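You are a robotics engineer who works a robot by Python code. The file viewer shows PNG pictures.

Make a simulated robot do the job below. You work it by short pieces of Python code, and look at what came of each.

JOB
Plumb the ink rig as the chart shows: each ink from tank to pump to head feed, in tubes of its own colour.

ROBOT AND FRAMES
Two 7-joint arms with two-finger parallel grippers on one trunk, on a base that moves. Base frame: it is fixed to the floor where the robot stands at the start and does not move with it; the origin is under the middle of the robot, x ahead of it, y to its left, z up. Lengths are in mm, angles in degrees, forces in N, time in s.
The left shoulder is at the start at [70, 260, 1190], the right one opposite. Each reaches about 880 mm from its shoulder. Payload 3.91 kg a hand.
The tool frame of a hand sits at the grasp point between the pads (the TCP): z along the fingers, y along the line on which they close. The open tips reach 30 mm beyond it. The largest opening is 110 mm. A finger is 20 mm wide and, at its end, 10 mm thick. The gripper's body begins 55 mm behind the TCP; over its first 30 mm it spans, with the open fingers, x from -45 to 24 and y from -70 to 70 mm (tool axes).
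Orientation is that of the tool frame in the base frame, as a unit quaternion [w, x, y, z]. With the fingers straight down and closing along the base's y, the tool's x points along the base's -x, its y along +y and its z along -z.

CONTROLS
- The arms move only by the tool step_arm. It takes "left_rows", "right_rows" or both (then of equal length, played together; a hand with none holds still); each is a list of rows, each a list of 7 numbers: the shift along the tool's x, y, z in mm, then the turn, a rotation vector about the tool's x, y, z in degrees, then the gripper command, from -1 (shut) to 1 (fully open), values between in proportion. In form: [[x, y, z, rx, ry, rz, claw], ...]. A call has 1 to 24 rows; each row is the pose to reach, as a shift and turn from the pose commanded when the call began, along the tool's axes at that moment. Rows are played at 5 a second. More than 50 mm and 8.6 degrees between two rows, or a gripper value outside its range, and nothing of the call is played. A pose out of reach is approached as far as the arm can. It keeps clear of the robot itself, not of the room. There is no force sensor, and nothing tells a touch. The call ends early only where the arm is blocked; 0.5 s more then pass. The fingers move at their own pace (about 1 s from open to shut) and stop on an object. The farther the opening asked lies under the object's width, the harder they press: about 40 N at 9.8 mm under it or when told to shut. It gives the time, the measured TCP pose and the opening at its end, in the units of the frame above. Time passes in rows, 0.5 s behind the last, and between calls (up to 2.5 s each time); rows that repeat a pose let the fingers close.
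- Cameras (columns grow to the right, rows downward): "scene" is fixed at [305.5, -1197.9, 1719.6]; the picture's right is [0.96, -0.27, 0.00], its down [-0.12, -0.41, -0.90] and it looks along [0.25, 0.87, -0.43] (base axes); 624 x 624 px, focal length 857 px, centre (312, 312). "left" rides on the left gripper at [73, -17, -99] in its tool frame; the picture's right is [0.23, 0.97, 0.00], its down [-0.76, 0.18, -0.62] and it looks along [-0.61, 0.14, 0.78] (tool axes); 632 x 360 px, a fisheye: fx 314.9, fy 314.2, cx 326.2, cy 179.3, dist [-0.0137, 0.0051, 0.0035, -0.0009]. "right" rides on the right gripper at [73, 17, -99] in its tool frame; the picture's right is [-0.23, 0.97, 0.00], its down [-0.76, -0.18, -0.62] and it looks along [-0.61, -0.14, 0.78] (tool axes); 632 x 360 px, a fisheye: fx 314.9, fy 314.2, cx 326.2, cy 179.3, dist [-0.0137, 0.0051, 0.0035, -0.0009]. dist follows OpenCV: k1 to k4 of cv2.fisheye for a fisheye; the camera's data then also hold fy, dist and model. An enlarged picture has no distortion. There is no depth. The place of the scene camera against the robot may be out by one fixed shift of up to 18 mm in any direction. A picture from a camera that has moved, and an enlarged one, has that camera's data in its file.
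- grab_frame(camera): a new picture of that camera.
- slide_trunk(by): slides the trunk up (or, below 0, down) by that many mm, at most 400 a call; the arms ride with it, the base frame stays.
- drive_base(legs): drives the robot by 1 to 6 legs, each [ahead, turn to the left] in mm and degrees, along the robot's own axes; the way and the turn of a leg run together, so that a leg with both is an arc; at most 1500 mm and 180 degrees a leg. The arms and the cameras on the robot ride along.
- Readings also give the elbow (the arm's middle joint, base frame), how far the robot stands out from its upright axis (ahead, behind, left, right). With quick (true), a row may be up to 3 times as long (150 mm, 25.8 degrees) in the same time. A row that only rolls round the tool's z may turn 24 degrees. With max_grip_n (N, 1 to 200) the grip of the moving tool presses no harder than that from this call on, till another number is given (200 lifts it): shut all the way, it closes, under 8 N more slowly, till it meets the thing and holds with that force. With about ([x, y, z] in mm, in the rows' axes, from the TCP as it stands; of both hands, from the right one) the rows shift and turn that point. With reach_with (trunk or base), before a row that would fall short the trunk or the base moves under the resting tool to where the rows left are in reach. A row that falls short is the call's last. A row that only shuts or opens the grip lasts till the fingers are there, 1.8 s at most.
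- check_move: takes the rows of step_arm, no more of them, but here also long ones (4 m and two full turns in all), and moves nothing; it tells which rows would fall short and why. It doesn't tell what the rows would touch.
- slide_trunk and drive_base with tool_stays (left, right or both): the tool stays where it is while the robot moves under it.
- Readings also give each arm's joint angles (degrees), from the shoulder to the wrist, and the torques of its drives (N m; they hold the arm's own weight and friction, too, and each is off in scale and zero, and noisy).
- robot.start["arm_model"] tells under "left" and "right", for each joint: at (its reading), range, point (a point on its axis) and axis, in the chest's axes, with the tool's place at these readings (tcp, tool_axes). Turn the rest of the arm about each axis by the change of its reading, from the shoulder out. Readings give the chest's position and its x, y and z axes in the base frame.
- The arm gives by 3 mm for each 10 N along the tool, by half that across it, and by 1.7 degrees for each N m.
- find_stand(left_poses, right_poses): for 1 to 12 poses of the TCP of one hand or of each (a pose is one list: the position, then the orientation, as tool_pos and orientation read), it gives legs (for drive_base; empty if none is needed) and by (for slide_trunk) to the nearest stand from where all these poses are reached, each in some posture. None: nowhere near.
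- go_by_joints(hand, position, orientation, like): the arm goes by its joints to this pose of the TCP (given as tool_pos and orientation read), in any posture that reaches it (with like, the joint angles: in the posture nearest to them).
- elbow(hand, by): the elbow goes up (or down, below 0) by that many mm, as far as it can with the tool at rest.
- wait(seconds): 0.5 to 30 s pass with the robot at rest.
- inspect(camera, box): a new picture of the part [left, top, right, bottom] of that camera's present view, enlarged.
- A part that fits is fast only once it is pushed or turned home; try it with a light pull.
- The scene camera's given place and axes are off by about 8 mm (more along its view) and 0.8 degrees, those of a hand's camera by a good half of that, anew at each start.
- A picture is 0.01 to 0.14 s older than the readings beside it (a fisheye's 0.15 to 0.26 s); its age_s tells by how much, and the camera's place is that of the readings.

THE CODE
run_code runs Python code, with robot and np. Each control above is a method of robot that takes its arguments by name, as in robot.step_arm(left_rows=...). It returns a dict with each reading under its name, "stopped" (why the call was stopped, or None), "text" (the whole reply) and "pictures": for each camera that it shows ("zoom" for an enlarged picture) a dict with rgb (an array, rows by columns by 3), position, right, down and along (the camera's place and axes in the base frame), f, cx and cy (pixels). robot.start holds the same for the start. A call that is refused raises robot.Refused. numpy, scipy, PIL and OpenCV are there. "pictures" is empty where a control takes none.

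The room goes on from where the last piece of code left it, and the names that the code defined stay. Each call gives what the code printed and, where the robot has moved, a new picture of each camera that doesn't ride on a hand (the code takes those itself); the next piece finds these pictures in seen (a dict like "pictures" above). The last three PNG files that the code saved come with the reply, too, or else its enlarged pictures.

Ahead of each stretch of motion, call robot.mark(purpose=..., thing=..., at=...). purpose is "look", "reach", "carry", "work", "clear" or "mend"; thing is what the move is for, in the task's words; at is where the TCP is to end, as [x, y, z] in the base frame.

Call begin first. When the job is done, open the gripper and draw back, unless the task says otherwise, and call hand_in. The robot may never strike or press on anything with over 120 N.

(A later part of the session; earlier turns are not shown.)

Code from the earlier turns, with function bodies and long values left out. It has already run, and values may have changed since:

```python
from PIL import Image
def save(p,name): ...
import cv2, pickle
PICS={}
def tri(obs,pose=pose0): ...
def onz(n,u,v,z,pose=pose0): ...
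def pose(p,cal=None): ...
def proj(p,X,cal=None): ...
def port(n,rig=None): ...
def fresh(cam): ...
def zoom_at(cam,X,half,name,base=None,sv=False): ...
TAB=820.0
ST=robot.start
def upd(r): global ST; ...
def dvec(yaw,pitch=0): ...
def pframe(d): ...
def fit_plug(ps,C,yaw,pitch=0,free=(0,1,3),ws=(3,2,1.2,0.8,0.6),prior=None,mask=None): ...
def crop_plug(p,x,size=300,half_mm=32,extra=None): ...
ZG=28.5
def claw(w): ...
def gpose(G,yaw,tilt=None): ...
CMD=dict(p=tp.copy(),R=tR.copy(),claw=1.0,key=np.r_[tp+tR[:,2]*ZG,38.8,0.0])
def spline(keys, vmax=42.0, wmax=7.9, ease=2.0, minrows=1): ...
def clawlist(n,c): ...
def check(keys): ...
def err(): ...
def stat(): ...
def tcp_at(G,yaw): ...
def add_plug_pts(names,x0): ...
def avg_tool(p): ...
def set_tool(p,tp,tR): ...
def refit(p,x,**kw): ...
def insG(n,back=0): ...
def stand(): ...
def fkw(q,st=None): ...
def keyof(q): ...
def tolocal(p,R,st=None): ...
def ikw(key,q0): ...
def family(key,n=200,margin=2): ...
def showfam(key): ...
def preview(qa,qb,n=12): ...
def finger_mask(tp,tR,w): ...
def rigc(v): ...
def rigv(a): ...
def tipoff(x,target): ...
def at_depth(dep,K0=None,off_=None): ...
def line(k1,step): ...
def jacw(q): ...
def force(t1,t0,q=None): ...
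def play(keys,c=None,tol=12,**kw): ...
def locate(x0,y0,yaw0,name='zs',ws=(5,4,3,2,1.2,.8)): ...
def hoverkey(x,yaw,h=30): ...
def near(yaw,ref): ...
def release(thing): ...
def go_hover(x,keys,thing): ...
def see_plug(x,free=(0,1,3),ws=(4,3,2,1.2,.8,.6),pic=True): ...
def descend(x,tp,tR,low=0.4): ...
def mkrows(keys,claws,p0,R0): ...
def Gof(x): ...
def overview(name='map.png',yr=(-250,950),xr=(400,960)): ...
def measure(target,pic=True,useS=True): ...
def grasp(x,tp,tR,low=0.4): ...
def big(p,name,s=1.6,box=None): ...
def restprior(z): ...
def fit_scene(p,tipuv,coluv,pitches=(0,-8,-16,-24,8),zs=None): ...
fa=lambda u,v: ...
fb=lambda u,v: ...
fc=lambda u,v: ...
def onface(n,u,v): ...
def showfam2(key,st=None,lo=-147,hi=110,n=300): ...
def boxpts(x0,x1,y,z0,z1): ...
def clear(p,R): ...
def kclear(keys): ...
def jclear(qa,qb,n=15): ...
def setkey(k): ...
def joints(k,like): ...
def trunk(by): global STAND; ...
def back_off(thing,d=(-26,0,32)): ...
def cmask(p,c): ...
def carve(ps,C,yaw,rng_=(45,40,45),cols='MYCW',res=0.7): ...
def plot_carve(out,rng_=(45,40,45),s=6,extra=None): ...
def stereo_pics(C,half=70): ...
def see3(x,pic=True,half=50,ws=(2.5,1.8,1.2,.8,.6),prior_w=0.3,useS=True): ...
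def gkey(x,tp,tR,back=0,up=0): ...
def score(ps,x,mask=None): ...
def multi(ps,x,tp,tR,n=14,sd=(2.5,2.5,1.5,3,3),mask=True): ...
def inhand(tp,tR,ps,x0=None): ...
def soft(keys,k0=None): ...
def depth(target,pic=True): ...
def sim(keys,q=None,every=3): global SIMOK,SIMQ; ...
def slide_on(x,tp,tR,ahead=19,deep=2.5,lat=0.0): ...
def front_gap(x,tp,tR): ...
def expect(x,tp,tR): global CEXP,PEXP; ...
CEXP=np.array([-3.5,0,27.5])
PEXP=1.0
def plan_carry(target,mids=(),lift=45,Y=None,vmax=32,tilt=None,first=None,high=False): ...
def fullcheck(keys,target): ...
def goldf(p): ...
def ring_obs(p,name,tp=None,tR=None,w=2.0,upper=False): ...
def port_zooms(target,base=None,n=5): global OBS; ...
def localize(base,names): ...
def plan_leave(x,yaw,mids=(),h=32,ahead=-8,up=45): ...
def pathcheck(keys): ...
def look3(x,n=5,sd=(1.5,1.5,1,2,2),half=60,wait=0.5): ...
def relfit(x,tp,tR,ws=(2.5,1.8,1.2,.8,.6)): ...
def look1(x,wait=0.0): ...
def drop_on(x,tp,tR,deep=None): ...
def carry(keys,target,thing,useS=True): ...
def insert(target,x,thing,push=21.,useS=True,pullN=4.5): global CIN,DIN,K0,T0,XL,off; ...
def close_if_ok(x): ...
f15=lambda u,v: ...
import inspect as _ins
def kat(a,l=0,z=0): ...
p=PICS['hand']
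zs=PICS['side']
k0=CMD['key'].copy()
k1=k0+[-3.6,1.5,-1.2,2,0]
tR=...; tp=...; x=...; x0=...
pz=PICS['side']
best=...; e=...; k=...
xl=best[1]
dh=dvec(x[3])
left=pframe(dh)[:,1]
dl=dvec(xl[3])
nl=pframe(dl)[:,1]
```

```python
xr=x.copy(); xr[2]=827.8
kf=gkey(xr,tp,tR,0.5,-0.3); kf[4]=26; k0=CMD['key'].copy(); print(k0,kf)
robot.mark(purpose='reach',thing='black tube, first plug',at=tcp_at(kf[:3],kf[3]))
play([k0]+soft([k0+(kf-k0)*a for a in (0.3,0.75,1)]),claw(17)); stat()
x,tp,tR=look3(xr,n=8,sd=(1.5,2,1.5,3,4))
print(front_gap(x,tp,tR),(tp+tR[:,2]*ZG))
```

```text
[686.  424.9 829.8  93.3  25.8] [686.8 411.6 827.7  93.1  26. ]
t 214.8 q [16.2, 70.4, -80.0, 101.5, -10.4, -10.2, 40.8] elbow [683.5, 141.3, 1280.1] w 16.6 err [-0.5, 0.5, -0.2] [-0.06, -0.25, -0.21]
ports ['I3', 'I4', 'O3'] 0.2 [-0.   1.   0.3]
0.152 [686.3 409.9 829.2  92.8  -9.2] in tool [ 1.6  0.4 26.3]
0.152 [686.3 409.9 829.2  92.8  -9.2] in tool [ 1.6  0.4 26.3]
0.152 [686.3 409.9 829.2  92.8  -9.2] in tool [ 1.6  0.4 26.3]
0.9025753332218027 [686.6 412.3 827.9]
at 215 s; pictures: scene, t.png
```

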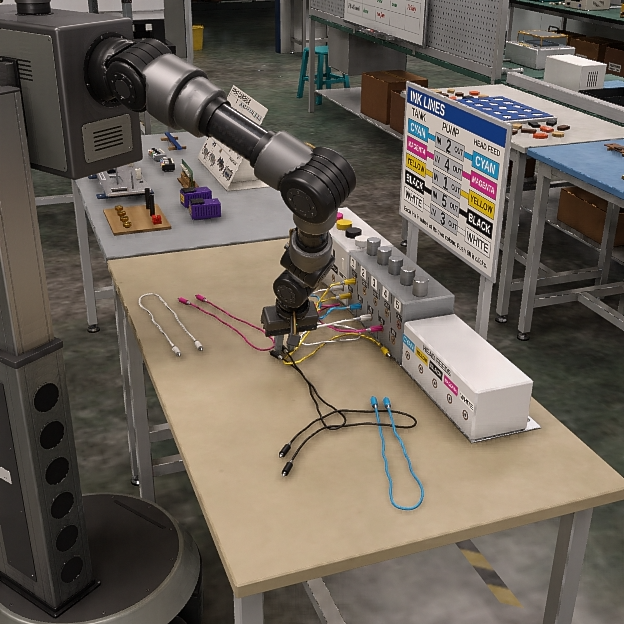

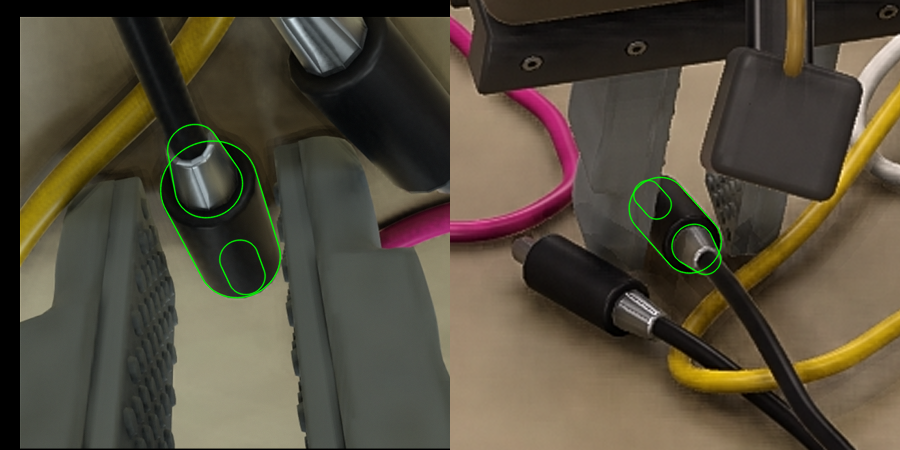

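```python
kf=gkey(x,tp,tR,0.5,-0.5); kf[4]=22.5; k0=CMD['key'].copy(); print(kf)
play(soft([k0+(kf-k0)*0.6,kf])); stat()
ok,x,tp,tR=close_if_ok(x); print(ok,CEXP,PEXP)
print(port('I5'),port('O5'),port('TK'),port('HY'),port('O1'))
```

```text
[686.6 406.7 828.9  92.8  22.5]
t 216.0 q [17.7, 70.6, -79.9, 102.7, -14.5, -13.4, 42.6] elbow [688.6, 142.6, 1283.5] w 16.6 err [1.2, 0.3, 0.8] [0.1, 0.15, 0.18]
ports ['I3', 'I4', 'O3'] 0.2 [-0.2 -0.1  0. ]
rel [686.  409.9 829.2  92.5  -9.2] 0.116 in tool [-2.4  0.8 29.8]
gap 5.9 (by earlier fit 5.9) lateral 0.8 height -0.1
CEXP [-2.4  0.7 29.8] PEXP -1.7
width 10.5
True [-2.4  0.7 29.8] -1.749968829965347
[906.  326.6 865.3] [907.9 304.6 912.3] [875.5 673.9 865.3] [917.4 196.2 865.3] [887.  543.5 912.3]
at 218 s; pictures: scene, t.png
```

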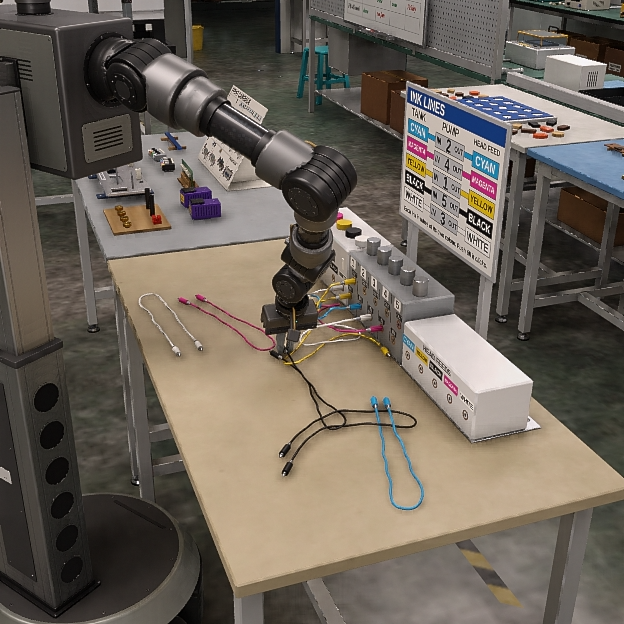

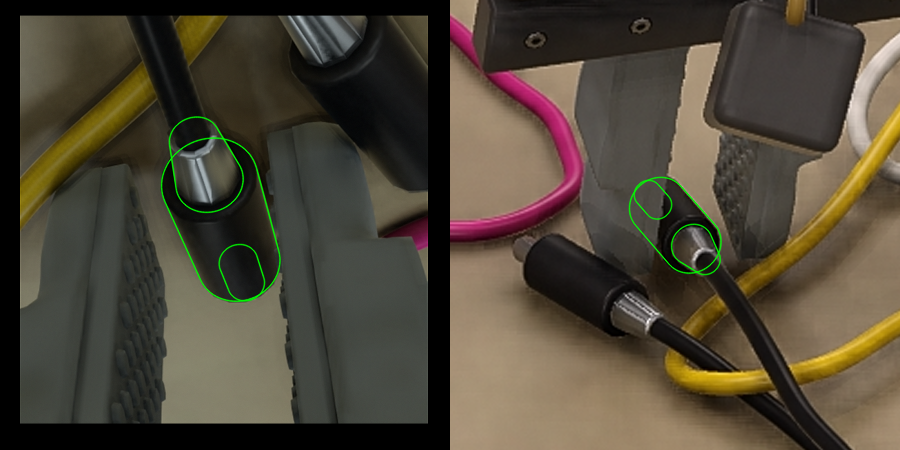

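```python
keys=plan_carry('I5',[],lift=45)
print(np.round(keys).astype(int))
if fullcheck(keys,'I5'):
    x=carry(keys,'I5','black tube to pump 5 IN')
```

```text
[[688 406 836  92  22]
 [690 404 859  90  22]
 [699 396 877  84  23]
 [708 387 881  77  23]
 [716 378 883  70  25]
 [724 369 885  62  26]
 [732 361 887  55  27]
 [741 353 888  47  28]
 [750 345 889  40  29]
 [761 338 889  32  30]
 [774 331 890  25  31]
 [790 326 890  17  32]
 [811 322 881  10  32]
 [837 320 865   5  32]
 [859 322 865   5  32]
 [867 323 865   5  32]
 [867 323 865   5  32]]
17 rows; sim True end [ 15  73 -71  98  -6 -41 116] [ 19  71 -69  92 -11 -37 117] clear [29.9 54.4 37.9]
every row is in reach
t 223.0 q [16.2, 73.1, -72.0, 98.2, -6.1, -41.8, 116.9] elbow [690.3, 134.0, 1295.2] w 10.5 err [-0.8, 1.0, 0.6] [-0.14, 0.14, 0.08]
ports ['HC', 'I4', 'I5', 'O3', 'O4'] max 0.3 corr [-0.15  1.84  0.18  0.09  0.02  0.  ] tool-cmd [-1.46  2.79  1.  ]
hand C in tool [-2.21 -0.28 29.57] yaw 0.04 pitch 1.26 tip-port [-15.53   2.15   1.22] 0.05 18
both C in tool [-3.18 -0.31 30.94] yaw 0.03 pitch 2.17 tip-port [-14.     2.11   0.93] 0.09 53
at 223 s; pictures: scene, t.png
```

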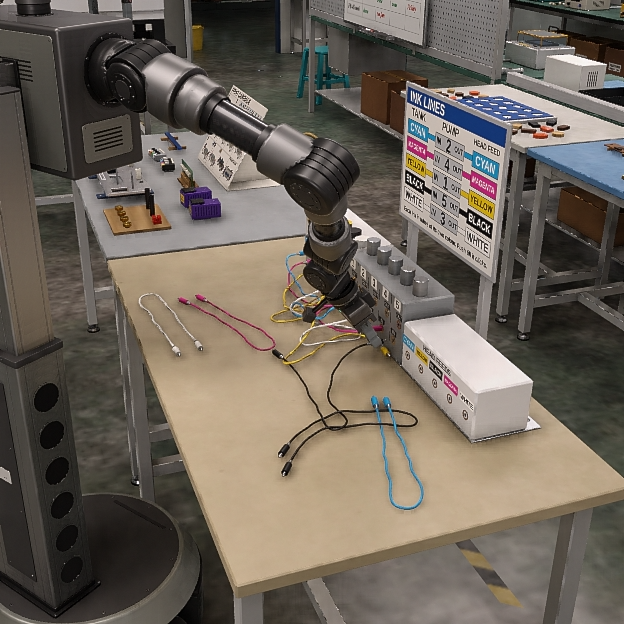

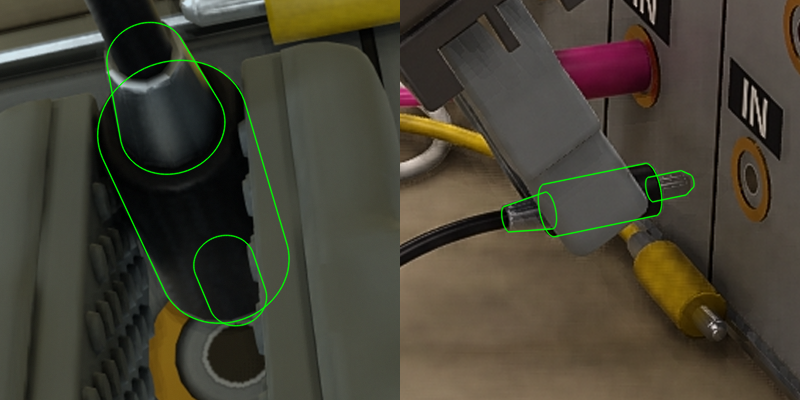

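```python
print(insert('I5',x,'black tube into pump 5 IN'))
overview()
```

```text
at mouth [-1.92, 0.42, -0.51] pitch 0.2 5 0.3
tip-port [10.26 -0.06 -0.92] pitch -0.96 | F [18.03 -2.13 -6.  ] ports 2 0.4
tip-port [10.03 -0.16 -0.54] pitch 0.16 | F [-2.03 -1.27  1.26] ports 2 0.4
True
at 228 s; pictures: scene, t.png, map.png
```

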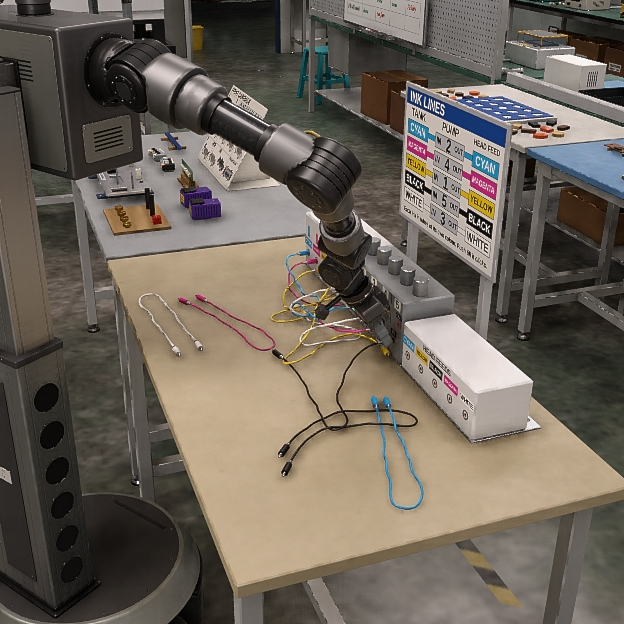

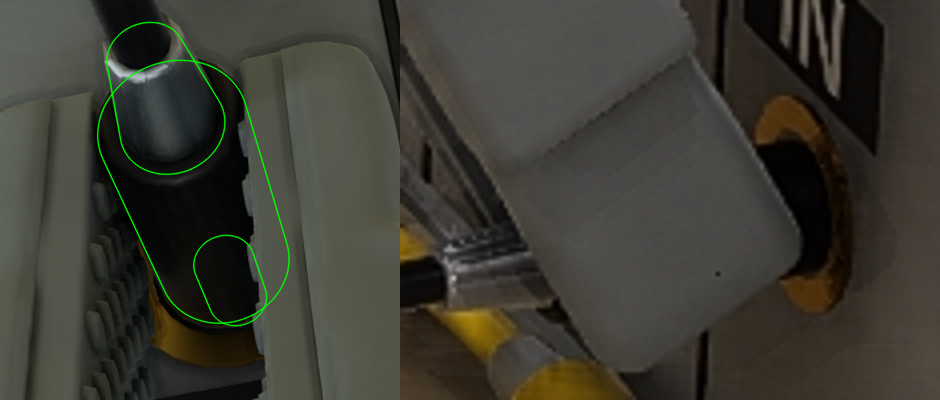

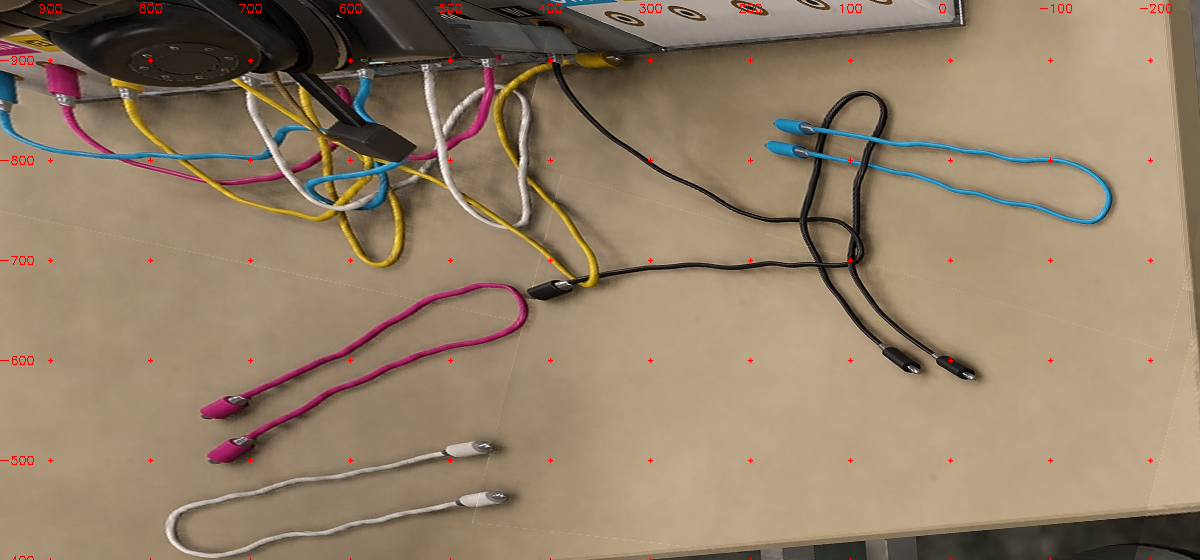

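```python
a=zoom_at('scene',[730,110,825],38,'za'); b=zoom_at('scene',[820,120,825],38,'zb'); c=zoom_at('scene',[790,420,830],52,'zc')
big(a,'a.png',1.5); big(b,'b.png',1.5); big(c,'c.png',1.8)
```

```text
at 228 s; pictures: a.png, b.png, c.png
```

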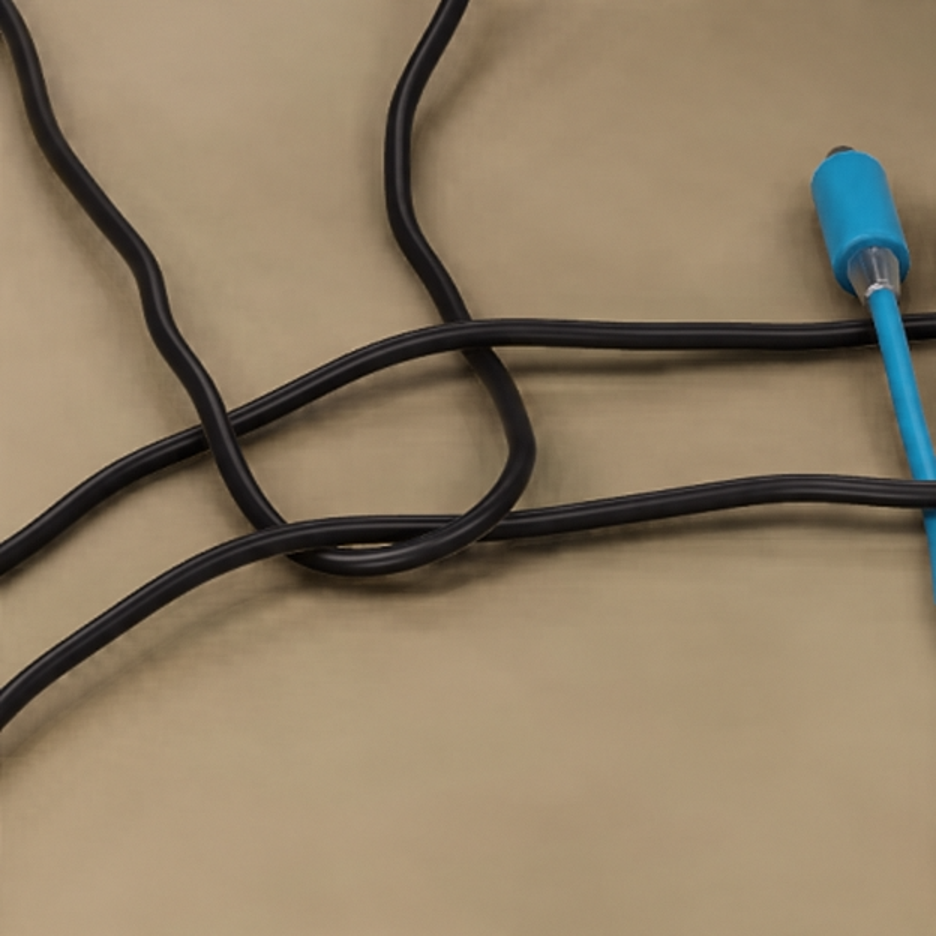

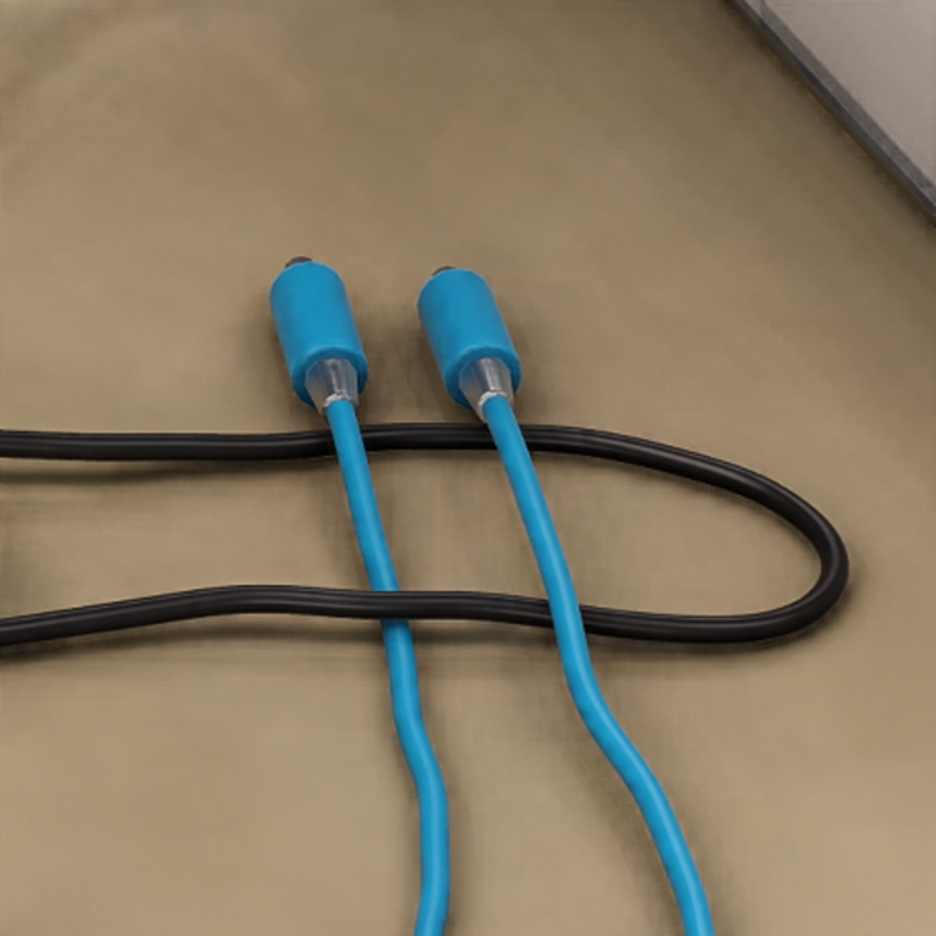

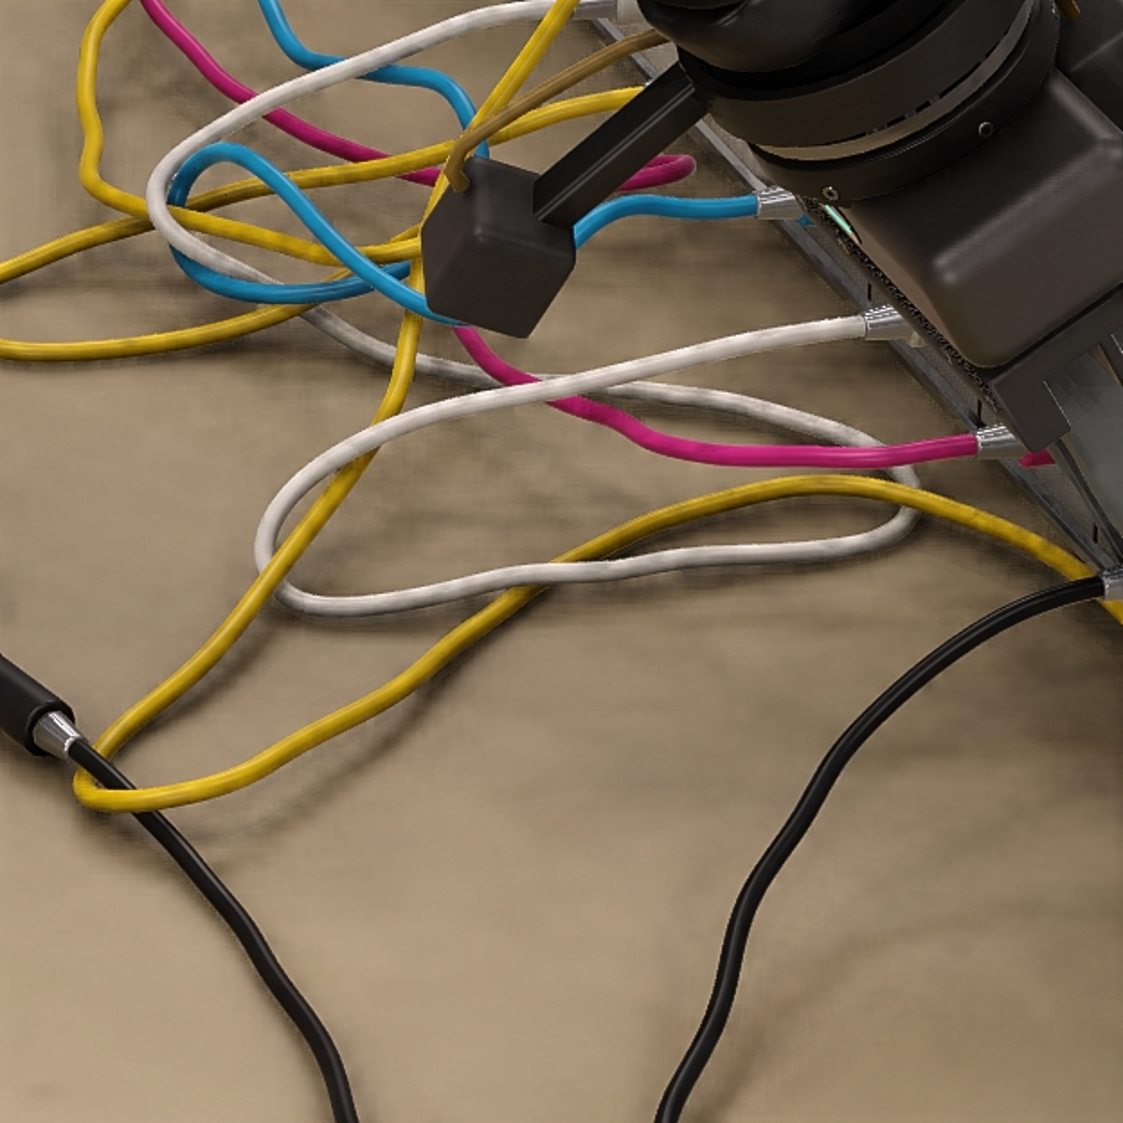

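```python
def cz(u,v,z=TAB+2.3): return onz('zc',u/1.8,v/1.8,z,pose)
Y=[(85,785,8),(130,800,9),(200,790,7),(260,765,4),(330,730,2.3),(400,690,2.3),(440,655,2.3),(490,617,2.3),(550,575,2.3),(620,535,3),(720,497,5),(830,484,7),(910,495,7),(1000,528,5),(1080,572,5)]
P=np.array([cz(u,v,TAB+h) for u,v,h in Y]); print(np.round(np.c_[P,np.r_[0,np.cumsum(np.linalg.norm(np.diff(P,axis=0),axis=1))]],1))
print('white',[np.round(cz(u,v,TAB+h)[:2]).tolist() for u,v,h in [(275,580,2.3),(320,607,2.3),(420,597,3),(550,572,7),(700,555,3),(850,545,2.3),(912,505,2.3)]])
print('black',[np.round(cz(u,v,TAB+h)[:2]).tolist() for u,v,h in [(80,750,7),(150,820,2.3),(250,945,2.3),(345,1110,2.3),(670,1110,2.3),(730,980,4),(760,880,10)]])
```

```text
[[673.8 357.4 828.4   0. ]
 [680.5 347.6 829.4  11.9]
 [695.5 351.6 827.4  27.6]
 [710.8 363.6 824.4  47.2]
 [728.6 377.  822.7  69.6]
 [746.5 389.6 822.7  91.5]
 [758.3 401.9 822.7 108.5]
 [772.5 415.1 822.7 127.9]
 [789.4 429.7 822.7 150.2]
 [808.  441.8 823.4 172.5]
 [832.  449.4 825.4 197.7]
 [854.8 445.7 827.4 220.9]
 [869.5 436.8 827.4 238.1]
 [884.3 421.7 825.4 259.3]
 [894.  399.  825.4 283.9]]
white [[734.0, 442.0], [740.0, 428.0], [761.0, 426.0], [787.0, 422.0], [822.0, 429.0], [853.0, 427.0], [871.0, 441.0]]
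black [[677.0, 373.0], [685.0, 351.0], [692.0, 299.0], [694.0, 235.0], [753.0, 220.0], [776.0, 260.0], [790.0, 285.0]]
at 228 s; pictures: none, as the robot has not moved
```

```python
WOPEN=19
GT=np.array([752.,395.3,TAB+3.0]); 
k0=CMD['key'].copy(); k0[:3]+=rigv([1,0,0]); k1=k0.copy(); k1[:3]+=rigv([-20,0,42])
H=np.r_[GT+[-2,-2,30],46,8]
keys=np.array(soft(spline([k0,k1,[790,365,912,30,16],H+[4,-2,25,-3,1],H],vmax=36)))
print(np.round(keys).astype(int))
pull=[np.r_[GT,46,8],[720,360,TAB+25,46,8],[620,248,TAB+22,46,8]]
if pathcheck(np.vstack([keys,spline([H]+pull)])):
    release('black tube, seated in pump 5 IN')
    robot.mark(purpose='mend',thing='yellow tube: draw its loose plug away from the rig',at=tcp_at(GT,46)); play(keys,claw(WOPEN)); stat()
    upd(robot.wait(seconds=0.5))
    p,zs,tp,tR,base=stereo_pics(GT,70); big(base,'hand.png',2)
    def marks(p,pts,name):
        im=np.asarray(p['rgb']).astype(np.uint8).copy()
        for X in pts:
            uv=proj(p,np.array(X),pose) if 'pose' in _ins.signature(proj).parameters else proj(p,np.array(X)); cv2.circle(im,(int(round(uv[0])),int(round(uv[1]))),4,(255,0,0),1)
        Image.fromarray(im).save(name); return im
    Image.fromarray(np.hstack([marks(p,P[3:9],'a.png')[:624,:624],marks(zs,P[3:9],'a.png')])).save('a.png')
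```

```text
[[886 322 873   5  30]
 [878 321 898   5  30]
 [850 326 910   8  28]
 [830 338 911  15  24]
 [813 349 912  21  21]
 [796 361 912  28  17]
 [776 375 907  35  13]
 [758 389 886  41  10]
 [751 393 862  45   8]
 [750 393 854  46   8]
 [750 393 853  46   8]]
19 rows; sim True [ -1  80 -83 113   3 -31  80] clear [61.3 24.6  4.9]
every row is in reach
t 231.3 q [26.0, 68.5, -72.7, 104.1, -40.4, -30.3, 99.5] elbow [706.8, 167.7, 1281.8] w 18.9 err [-0.7, -1.1, -0.9] [0.07, 0.06, -0.11]
ports ['HC', 'O5'] 0.3 [0.1 0.8 0.5]
at 232 s; pictures: scene, hand.png, a.png
```

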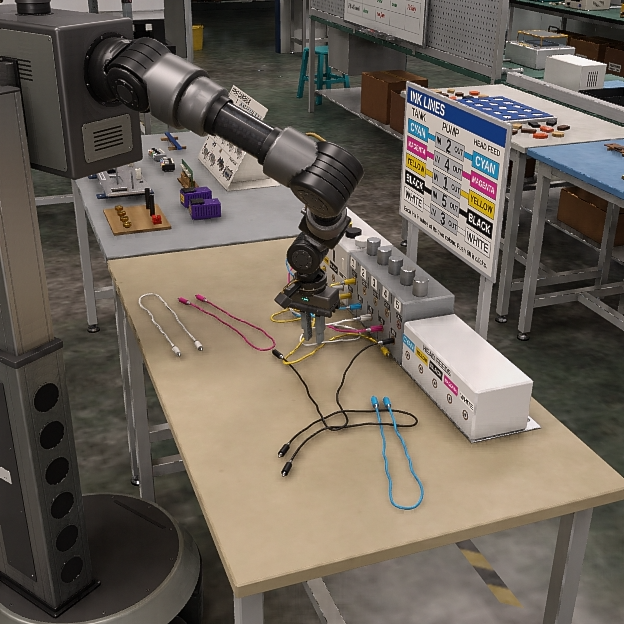

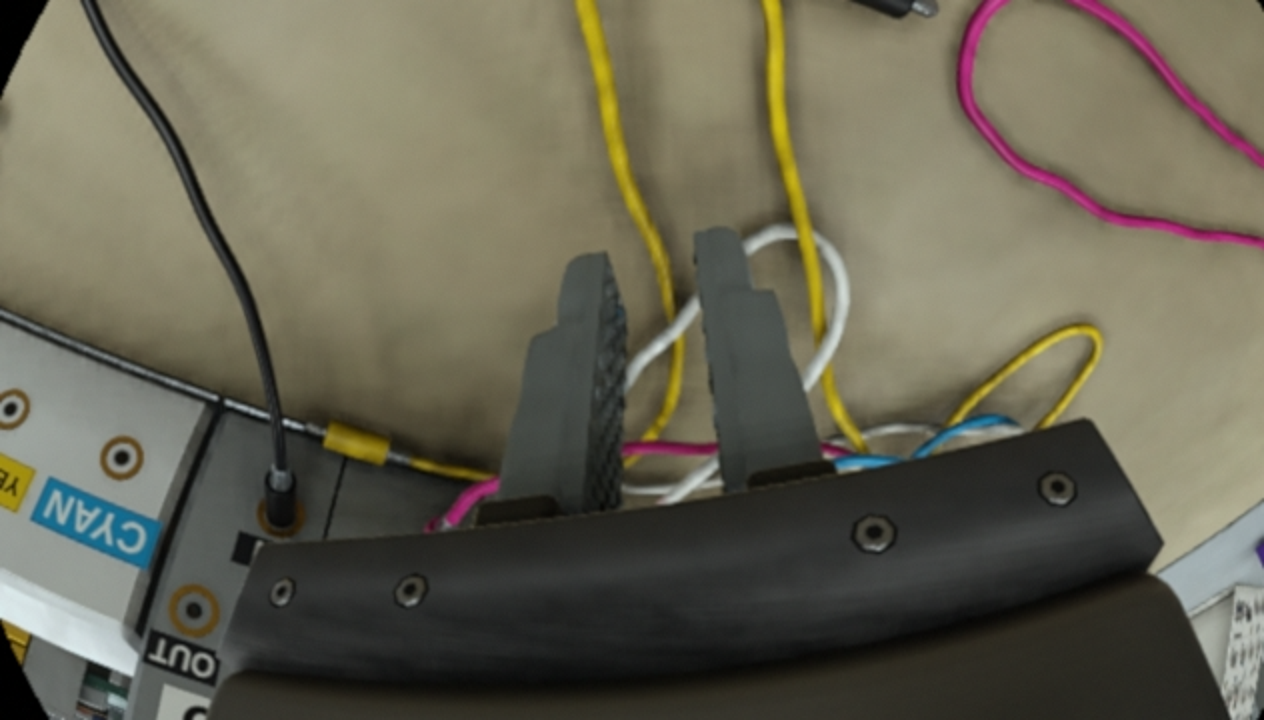

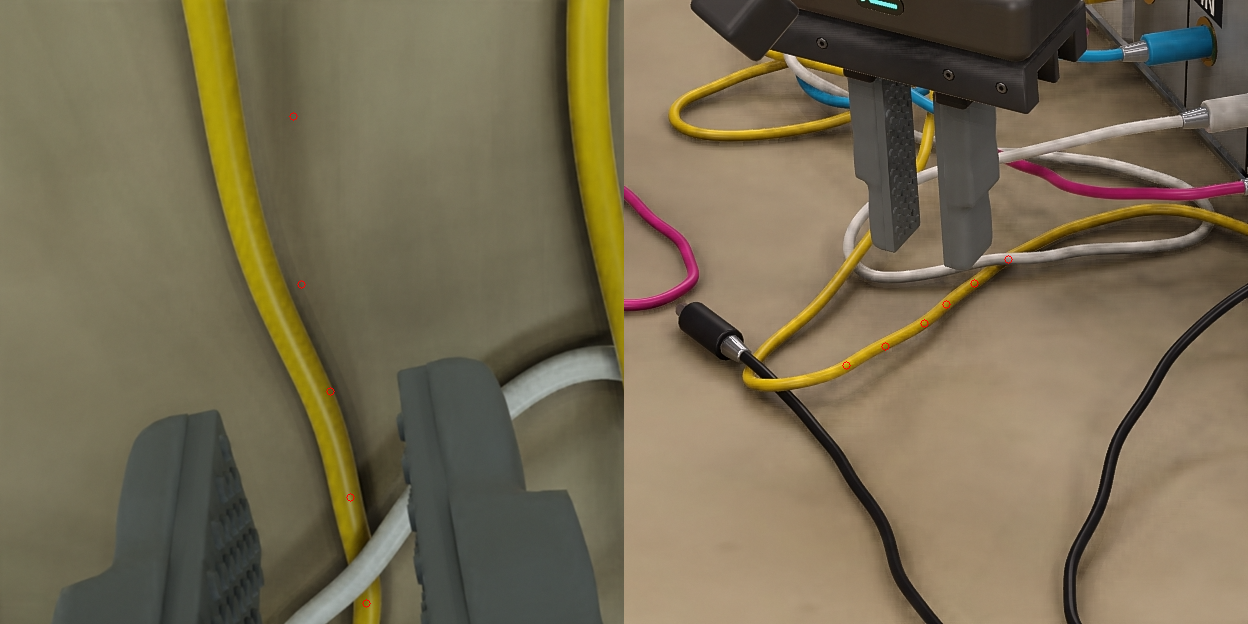

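```python
im=np.asarray(p['rgb']).astype(float); ym=(im[...,0]-im[...,2]>90)&(im[...,1]-im[...,2]>70)
def tube_u(v,u0):
    idx=np.where(ym[int(round(v))])[0]; idx=idx[np.abs(idx-u0)<110]; return idx.mean()
pts=[]
for u,v,h in Y[4:8]:
    best=None
    for hh in np.arange(1,12,0.2):
        X=cz(u,v,TAB+hh); uv=proj(p,X,pose) if 'pose' in _ins.signature(proj).parameters else proj(p,X)
        if not 0<uv[1]<630: continue
        e=abs(uv[0]-tube_u(uv[1],uv[0]))
        if best is None or e<best[0]: best=(e,hh,X)
    print(best); pts.append(best[2])
pts=np.array(pts)
print('white',[np.round(onz('hand',u,v,TAB+3,pose)[:2]).tolist() for u,v in [(530,385),(400,520),(600,362)]])
```

```text
(np.float64(0.3113861245942644), np.float64(9.399999999999999), array([725.3, 364.6, 829.8]))
(np.float64(0.07314180757890654), np.float64(6.799999999999999), array([744.3, 381.7, 827.2]))
(np.float64(0.36436792521612915), np.float64(4.6), array([757.1, 397.8, 825. ]))
(np.float64(0.6833683429256894), np.float64(3.3999999999999995), array([771.9, 413.1, 823.8]))
white [[743.0, 424.0], [772.0, 424.0], [735.0, 430.0]]
at 232 s; pictures: none, as the robot has not moved
```

```python
offs=(tp+tR[:,2]*ZG)-CMD['key'][:3]; print(offs)
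kg=np.r_[np.array([751.5,390.8,824.6])-offs*[1,1,0.5],50,8]; k0=CMD['key'].copy()
play(soft([k0+(kg-k0)*np.array([a,a,b,a,a]) for a,b in [(0.5,0.3),(0.9,0.7),(1,1)]])); stat()
play([kg],-1.0); print('width',ST['right_width']); T0=ST['right_joint torques']
if 0.8<ST['right_width']<6:
    k2=np.r_[634,264,TAB+24,50,8]
    robot.mark(purpose='mend',thing='yellow tube: draw its loose plug away from the rig',at=tcp_at(k2[:3],50))
    keys=np.array(soft(spline([kg,[733,370,TAB+24,50,8],[690,325,TAB+30,50,8],k2],vmax=20)))
    play(keys); stat()
a=zoom_at('scene',[760,390,830],56,'zc'); big(a,'c.png',1.8); big(fresh('right'),'hand.png',2)
```

```text
[-0.3  0.7 -0.3]
t 233.0 q [24.5, 66.2, -73.6, 98.6, -36.5, -28.1, 91.5] elbow [699.9, 173.9, 1268.7] w 18.9 err [0.8, -0.7, 0.2] [0.14, 0.09, 0.06]
width 2.8
t 236.7 q [1.9, 80.2, -81.4, 113.1, -2.8, -31.1, 79.1] elbow [664.5, 99.0, 1335.0] w 2.8 err [0.2, 1.5, -0.2] [0.2, -0.01, -0.05]
at 237 s; pictures: scene, c.png, hand.png
```

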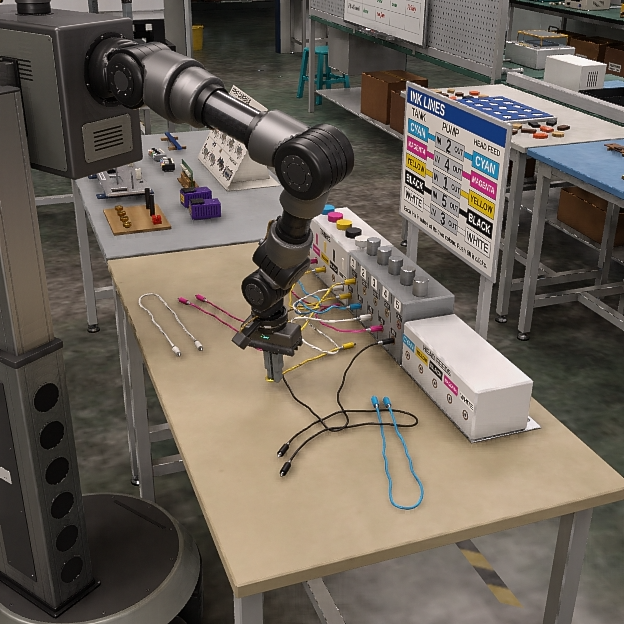

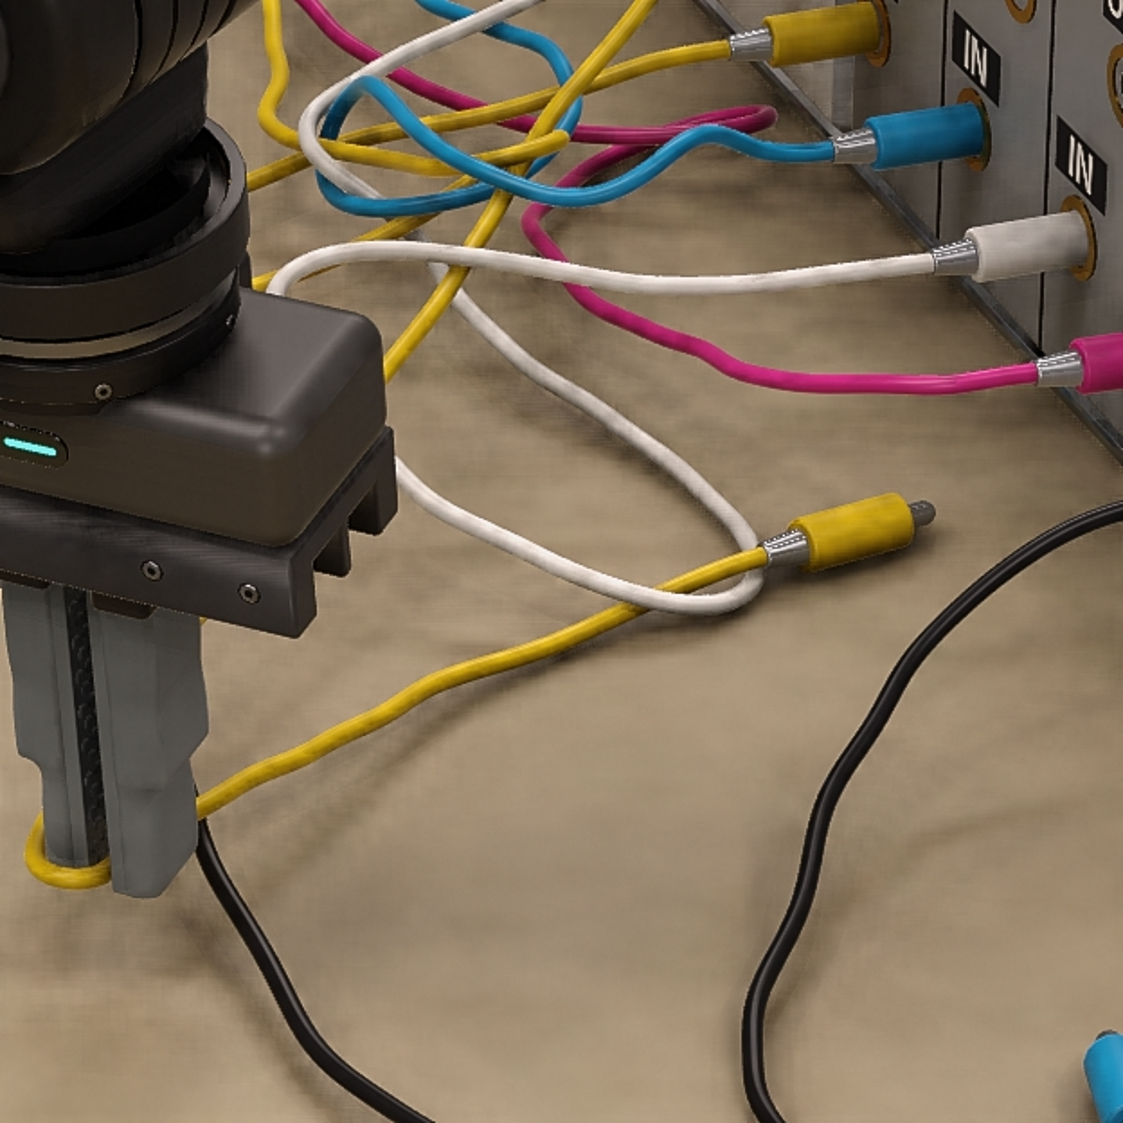

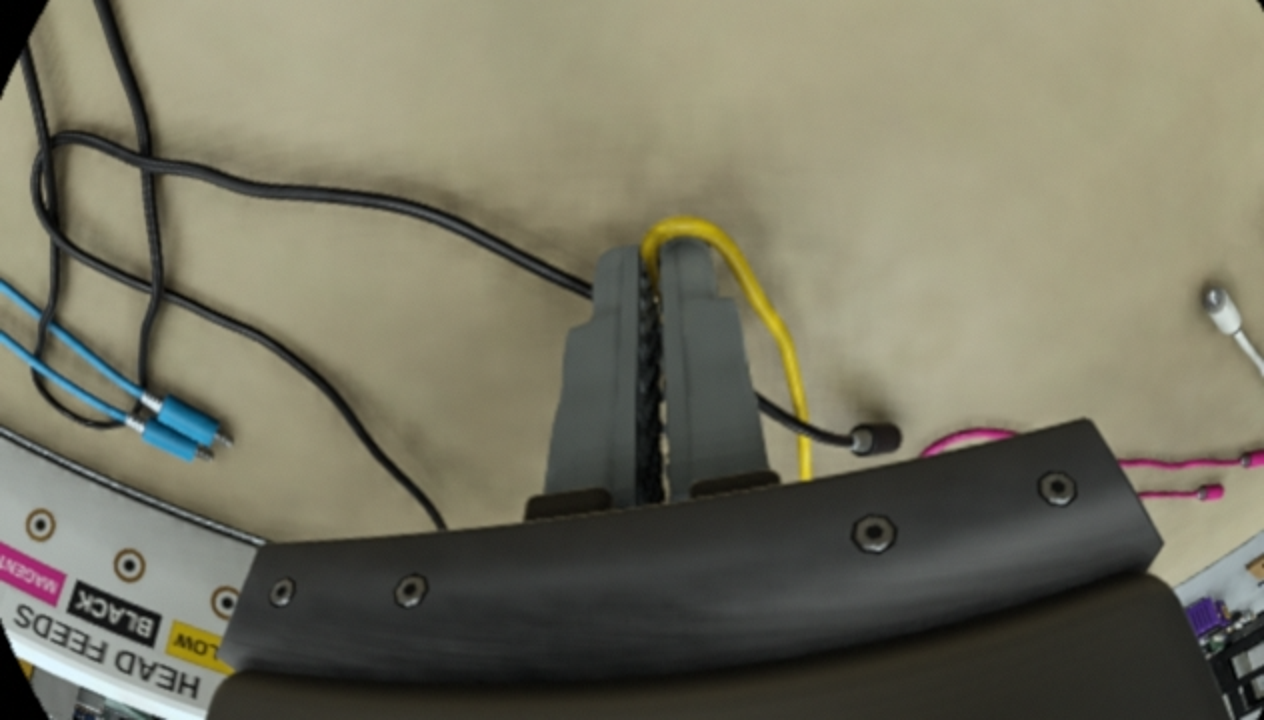

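```python
a=zoom_at('scene',[815,365,830],40,'zs'); 
b0=PICS['zc']
def c2s(u,v):
    X=onz('zc',u/1.8,v/1.8,TAB+7,pose); return proj(a,X,pose) if 'pose' in _ins.signature(proj).parameters else proj(a,X)
x,e,k=fit_scene('zs',c2s(933,510),c2s(766,553)); print(x,e,k)
Image.fromarray(crop_plug(a,x,600,60)).save('t.png')
for u,v in [(1030,370),(900,383),(780,378),(690,345),(600,310)]:
    print('magenta',[np.round(cz(u,v,z)).tolist() for z in (865,855,845,835)])
for u,v in [(1100,515),(1000,560),(920,650),(860,750)]:
    print('black',[np.round(cz(u,v,z)).tolist() for z in (865,855,845,835)])
print(port('I4'),port('I3'))
```

```text
[826.6 393.3 826.9  19.2  -2.5] 0.09407957141963218 95
magenta [[865.0, 387.0, 865.0], [871.0, 406.0, 855.0], [878.0, 424.0, 845.0], [884.0, 443.0, 835.0]]
magenta [[835.0, 388.0, 865.0], [842.0, 407.0, 855.0], [848.0, 426.0, 845.0], [854.0, 444.0, 835.0]]
magenta [[811.0, 397.0, 865.0], [817.0, 416.0, 855.0], [823.0, 434.0, 845.0], [828.0, 453.0, 835.0]]
magenta [[796.0, 417.0, 865.0], [802.0, 436.0, 855.0], [808.0, 455.0, 845.0], [813.0, 474.0, 835.0]]
magenta [[782.0, 438.0, 865.0], [787.0, 458.0, 855.0], [793.0, 477.0, 845.0], [798.0, 496.0, 835.0]]
black [[858.0, 320.0, 865.0], [864.0, 338.0, 855.0], [871.0, 355.0, 845.0], [877.0, 373.0, 835.0]]
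black [[831.0, 306.0, 865.0], [837.0, 324.0, 855.0], [843.0, 341.0, 845.0], [849.0, 359.0, 835.0]]
black [[803.0, 273.0, 865.0], [809.0, 291.0, 855.0], [815.0, 308.0, 845.0], [821.0, 325.0, 835.0]]
black [[779.0, 237.0, 865.0], [785.0, 254.0, 855.0], [790.0, 271.0, 845.0], [796.0, 287.0, 835.0]]
[900.8 386.3 865.3] [895.5 446.  865.3]
at 237 s; pictures: t.png
```

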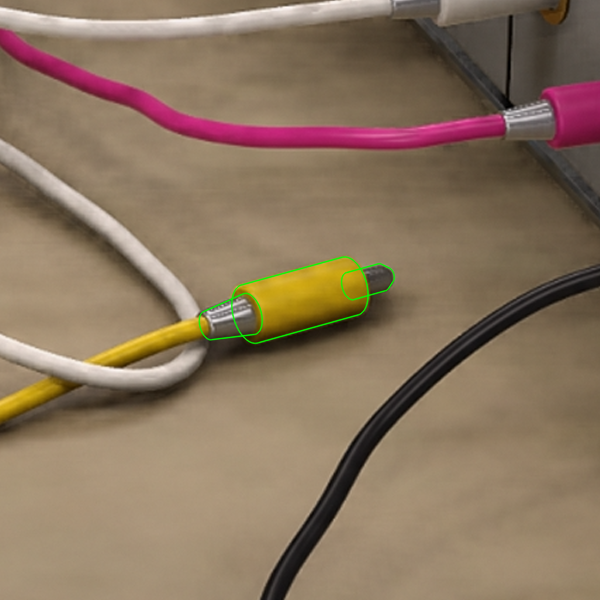

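```python
a=zoom_at('scene',[800,570,860],50,'zd'); big(a,'c.png',1.8)
print(force(ST['right_joint torques'],T0)[0])
```

```text
[-3.  -3.1  4.8]
at 237 s; pictures: c.png
```

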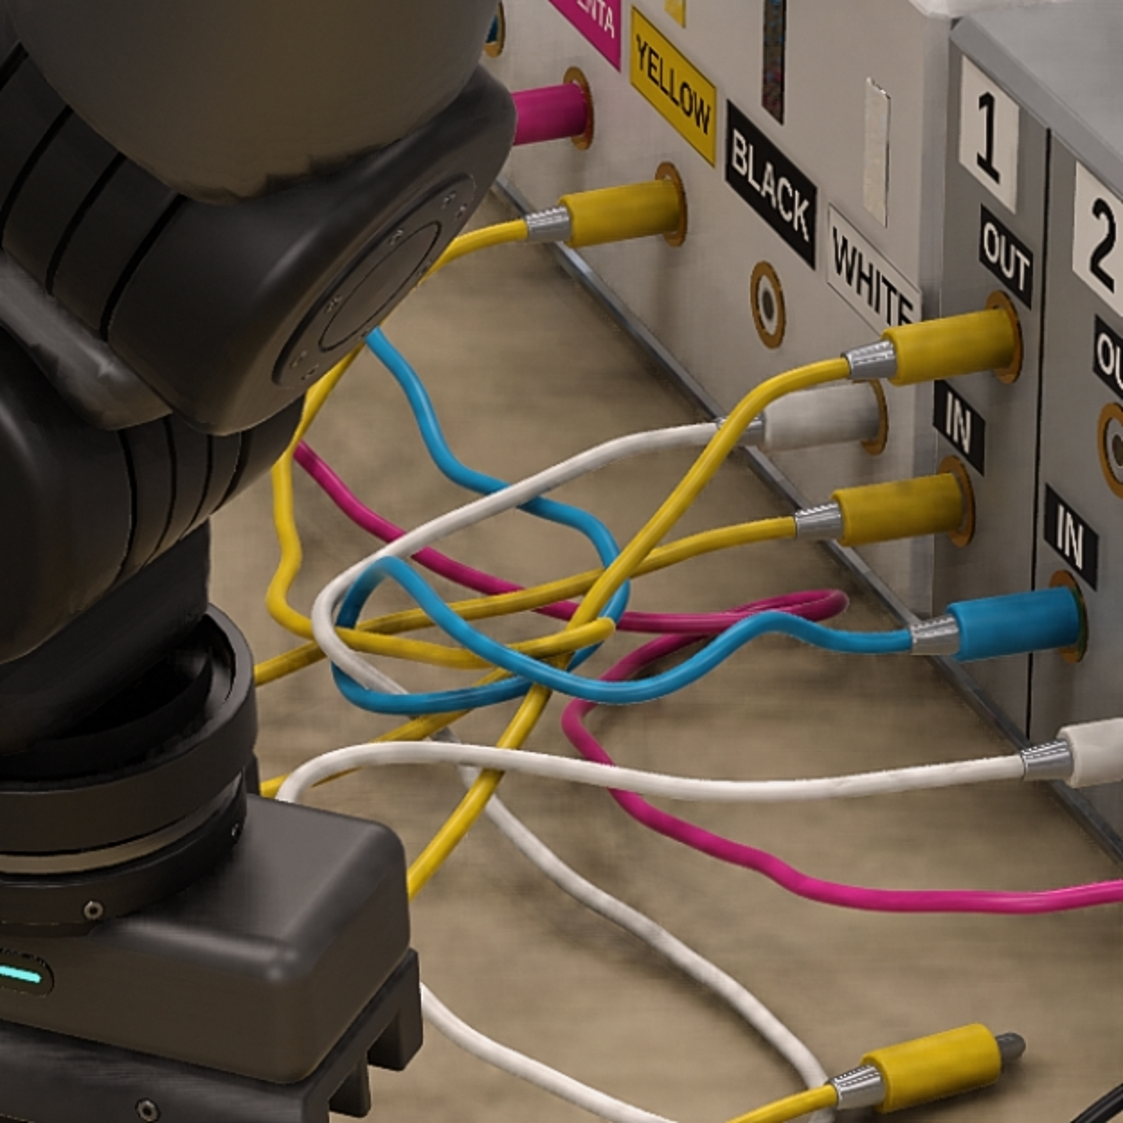

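```python
k0=CMD['key'].copy(); k1=np.r_[594,303,TAB+11,40,10]
robot.mark(purpose='mend',thing='yellow tube: draw its loose plug away from the rig',at=tcp_at(k1[:3],40))
play(soft(spline([k0,[612,283,TAB+21,45,9],k1],vmax=16))); stat()
k2=np.r_[606,311,TAB+52,36,13]
robot.mark(purpose='clear',thing='yellow tube',at=tcp_at(k2[:3],36))
WOPEN=19
play([k1,k1+[4,3,8,-1,1],k1+[8,5,26,-2,2],k2],claw(WOPEN)); stat()
a=zoom_at('scene',[740,370,830],60,'zc'); big(a,'c.png',1.8)
x,_=locate(808,384,22)
```

```text
t 239.2 q [0.7, 73.5, -84.7, 116.8, 5.9, -42.8, 83.4] elbow [654.5, 108.4, 1289.0] w 2.8 err [0.3, -1.6, -1.5] [0.03, -0.0, -0.07]
t 241.1 q [-0.4, 77.8, -83.5, 124.2, 10.4, -46.3, 84.0] elbow [660.8, 99.1, 1316.6] w 19.4 err [0.2, 2.2, 0.7] [0.18, -0.1, -0.21]
plug [810.8 394.4 826.4   2.9   0. ] 0.16 75
at 241 s; pictures: scene, c.png
```

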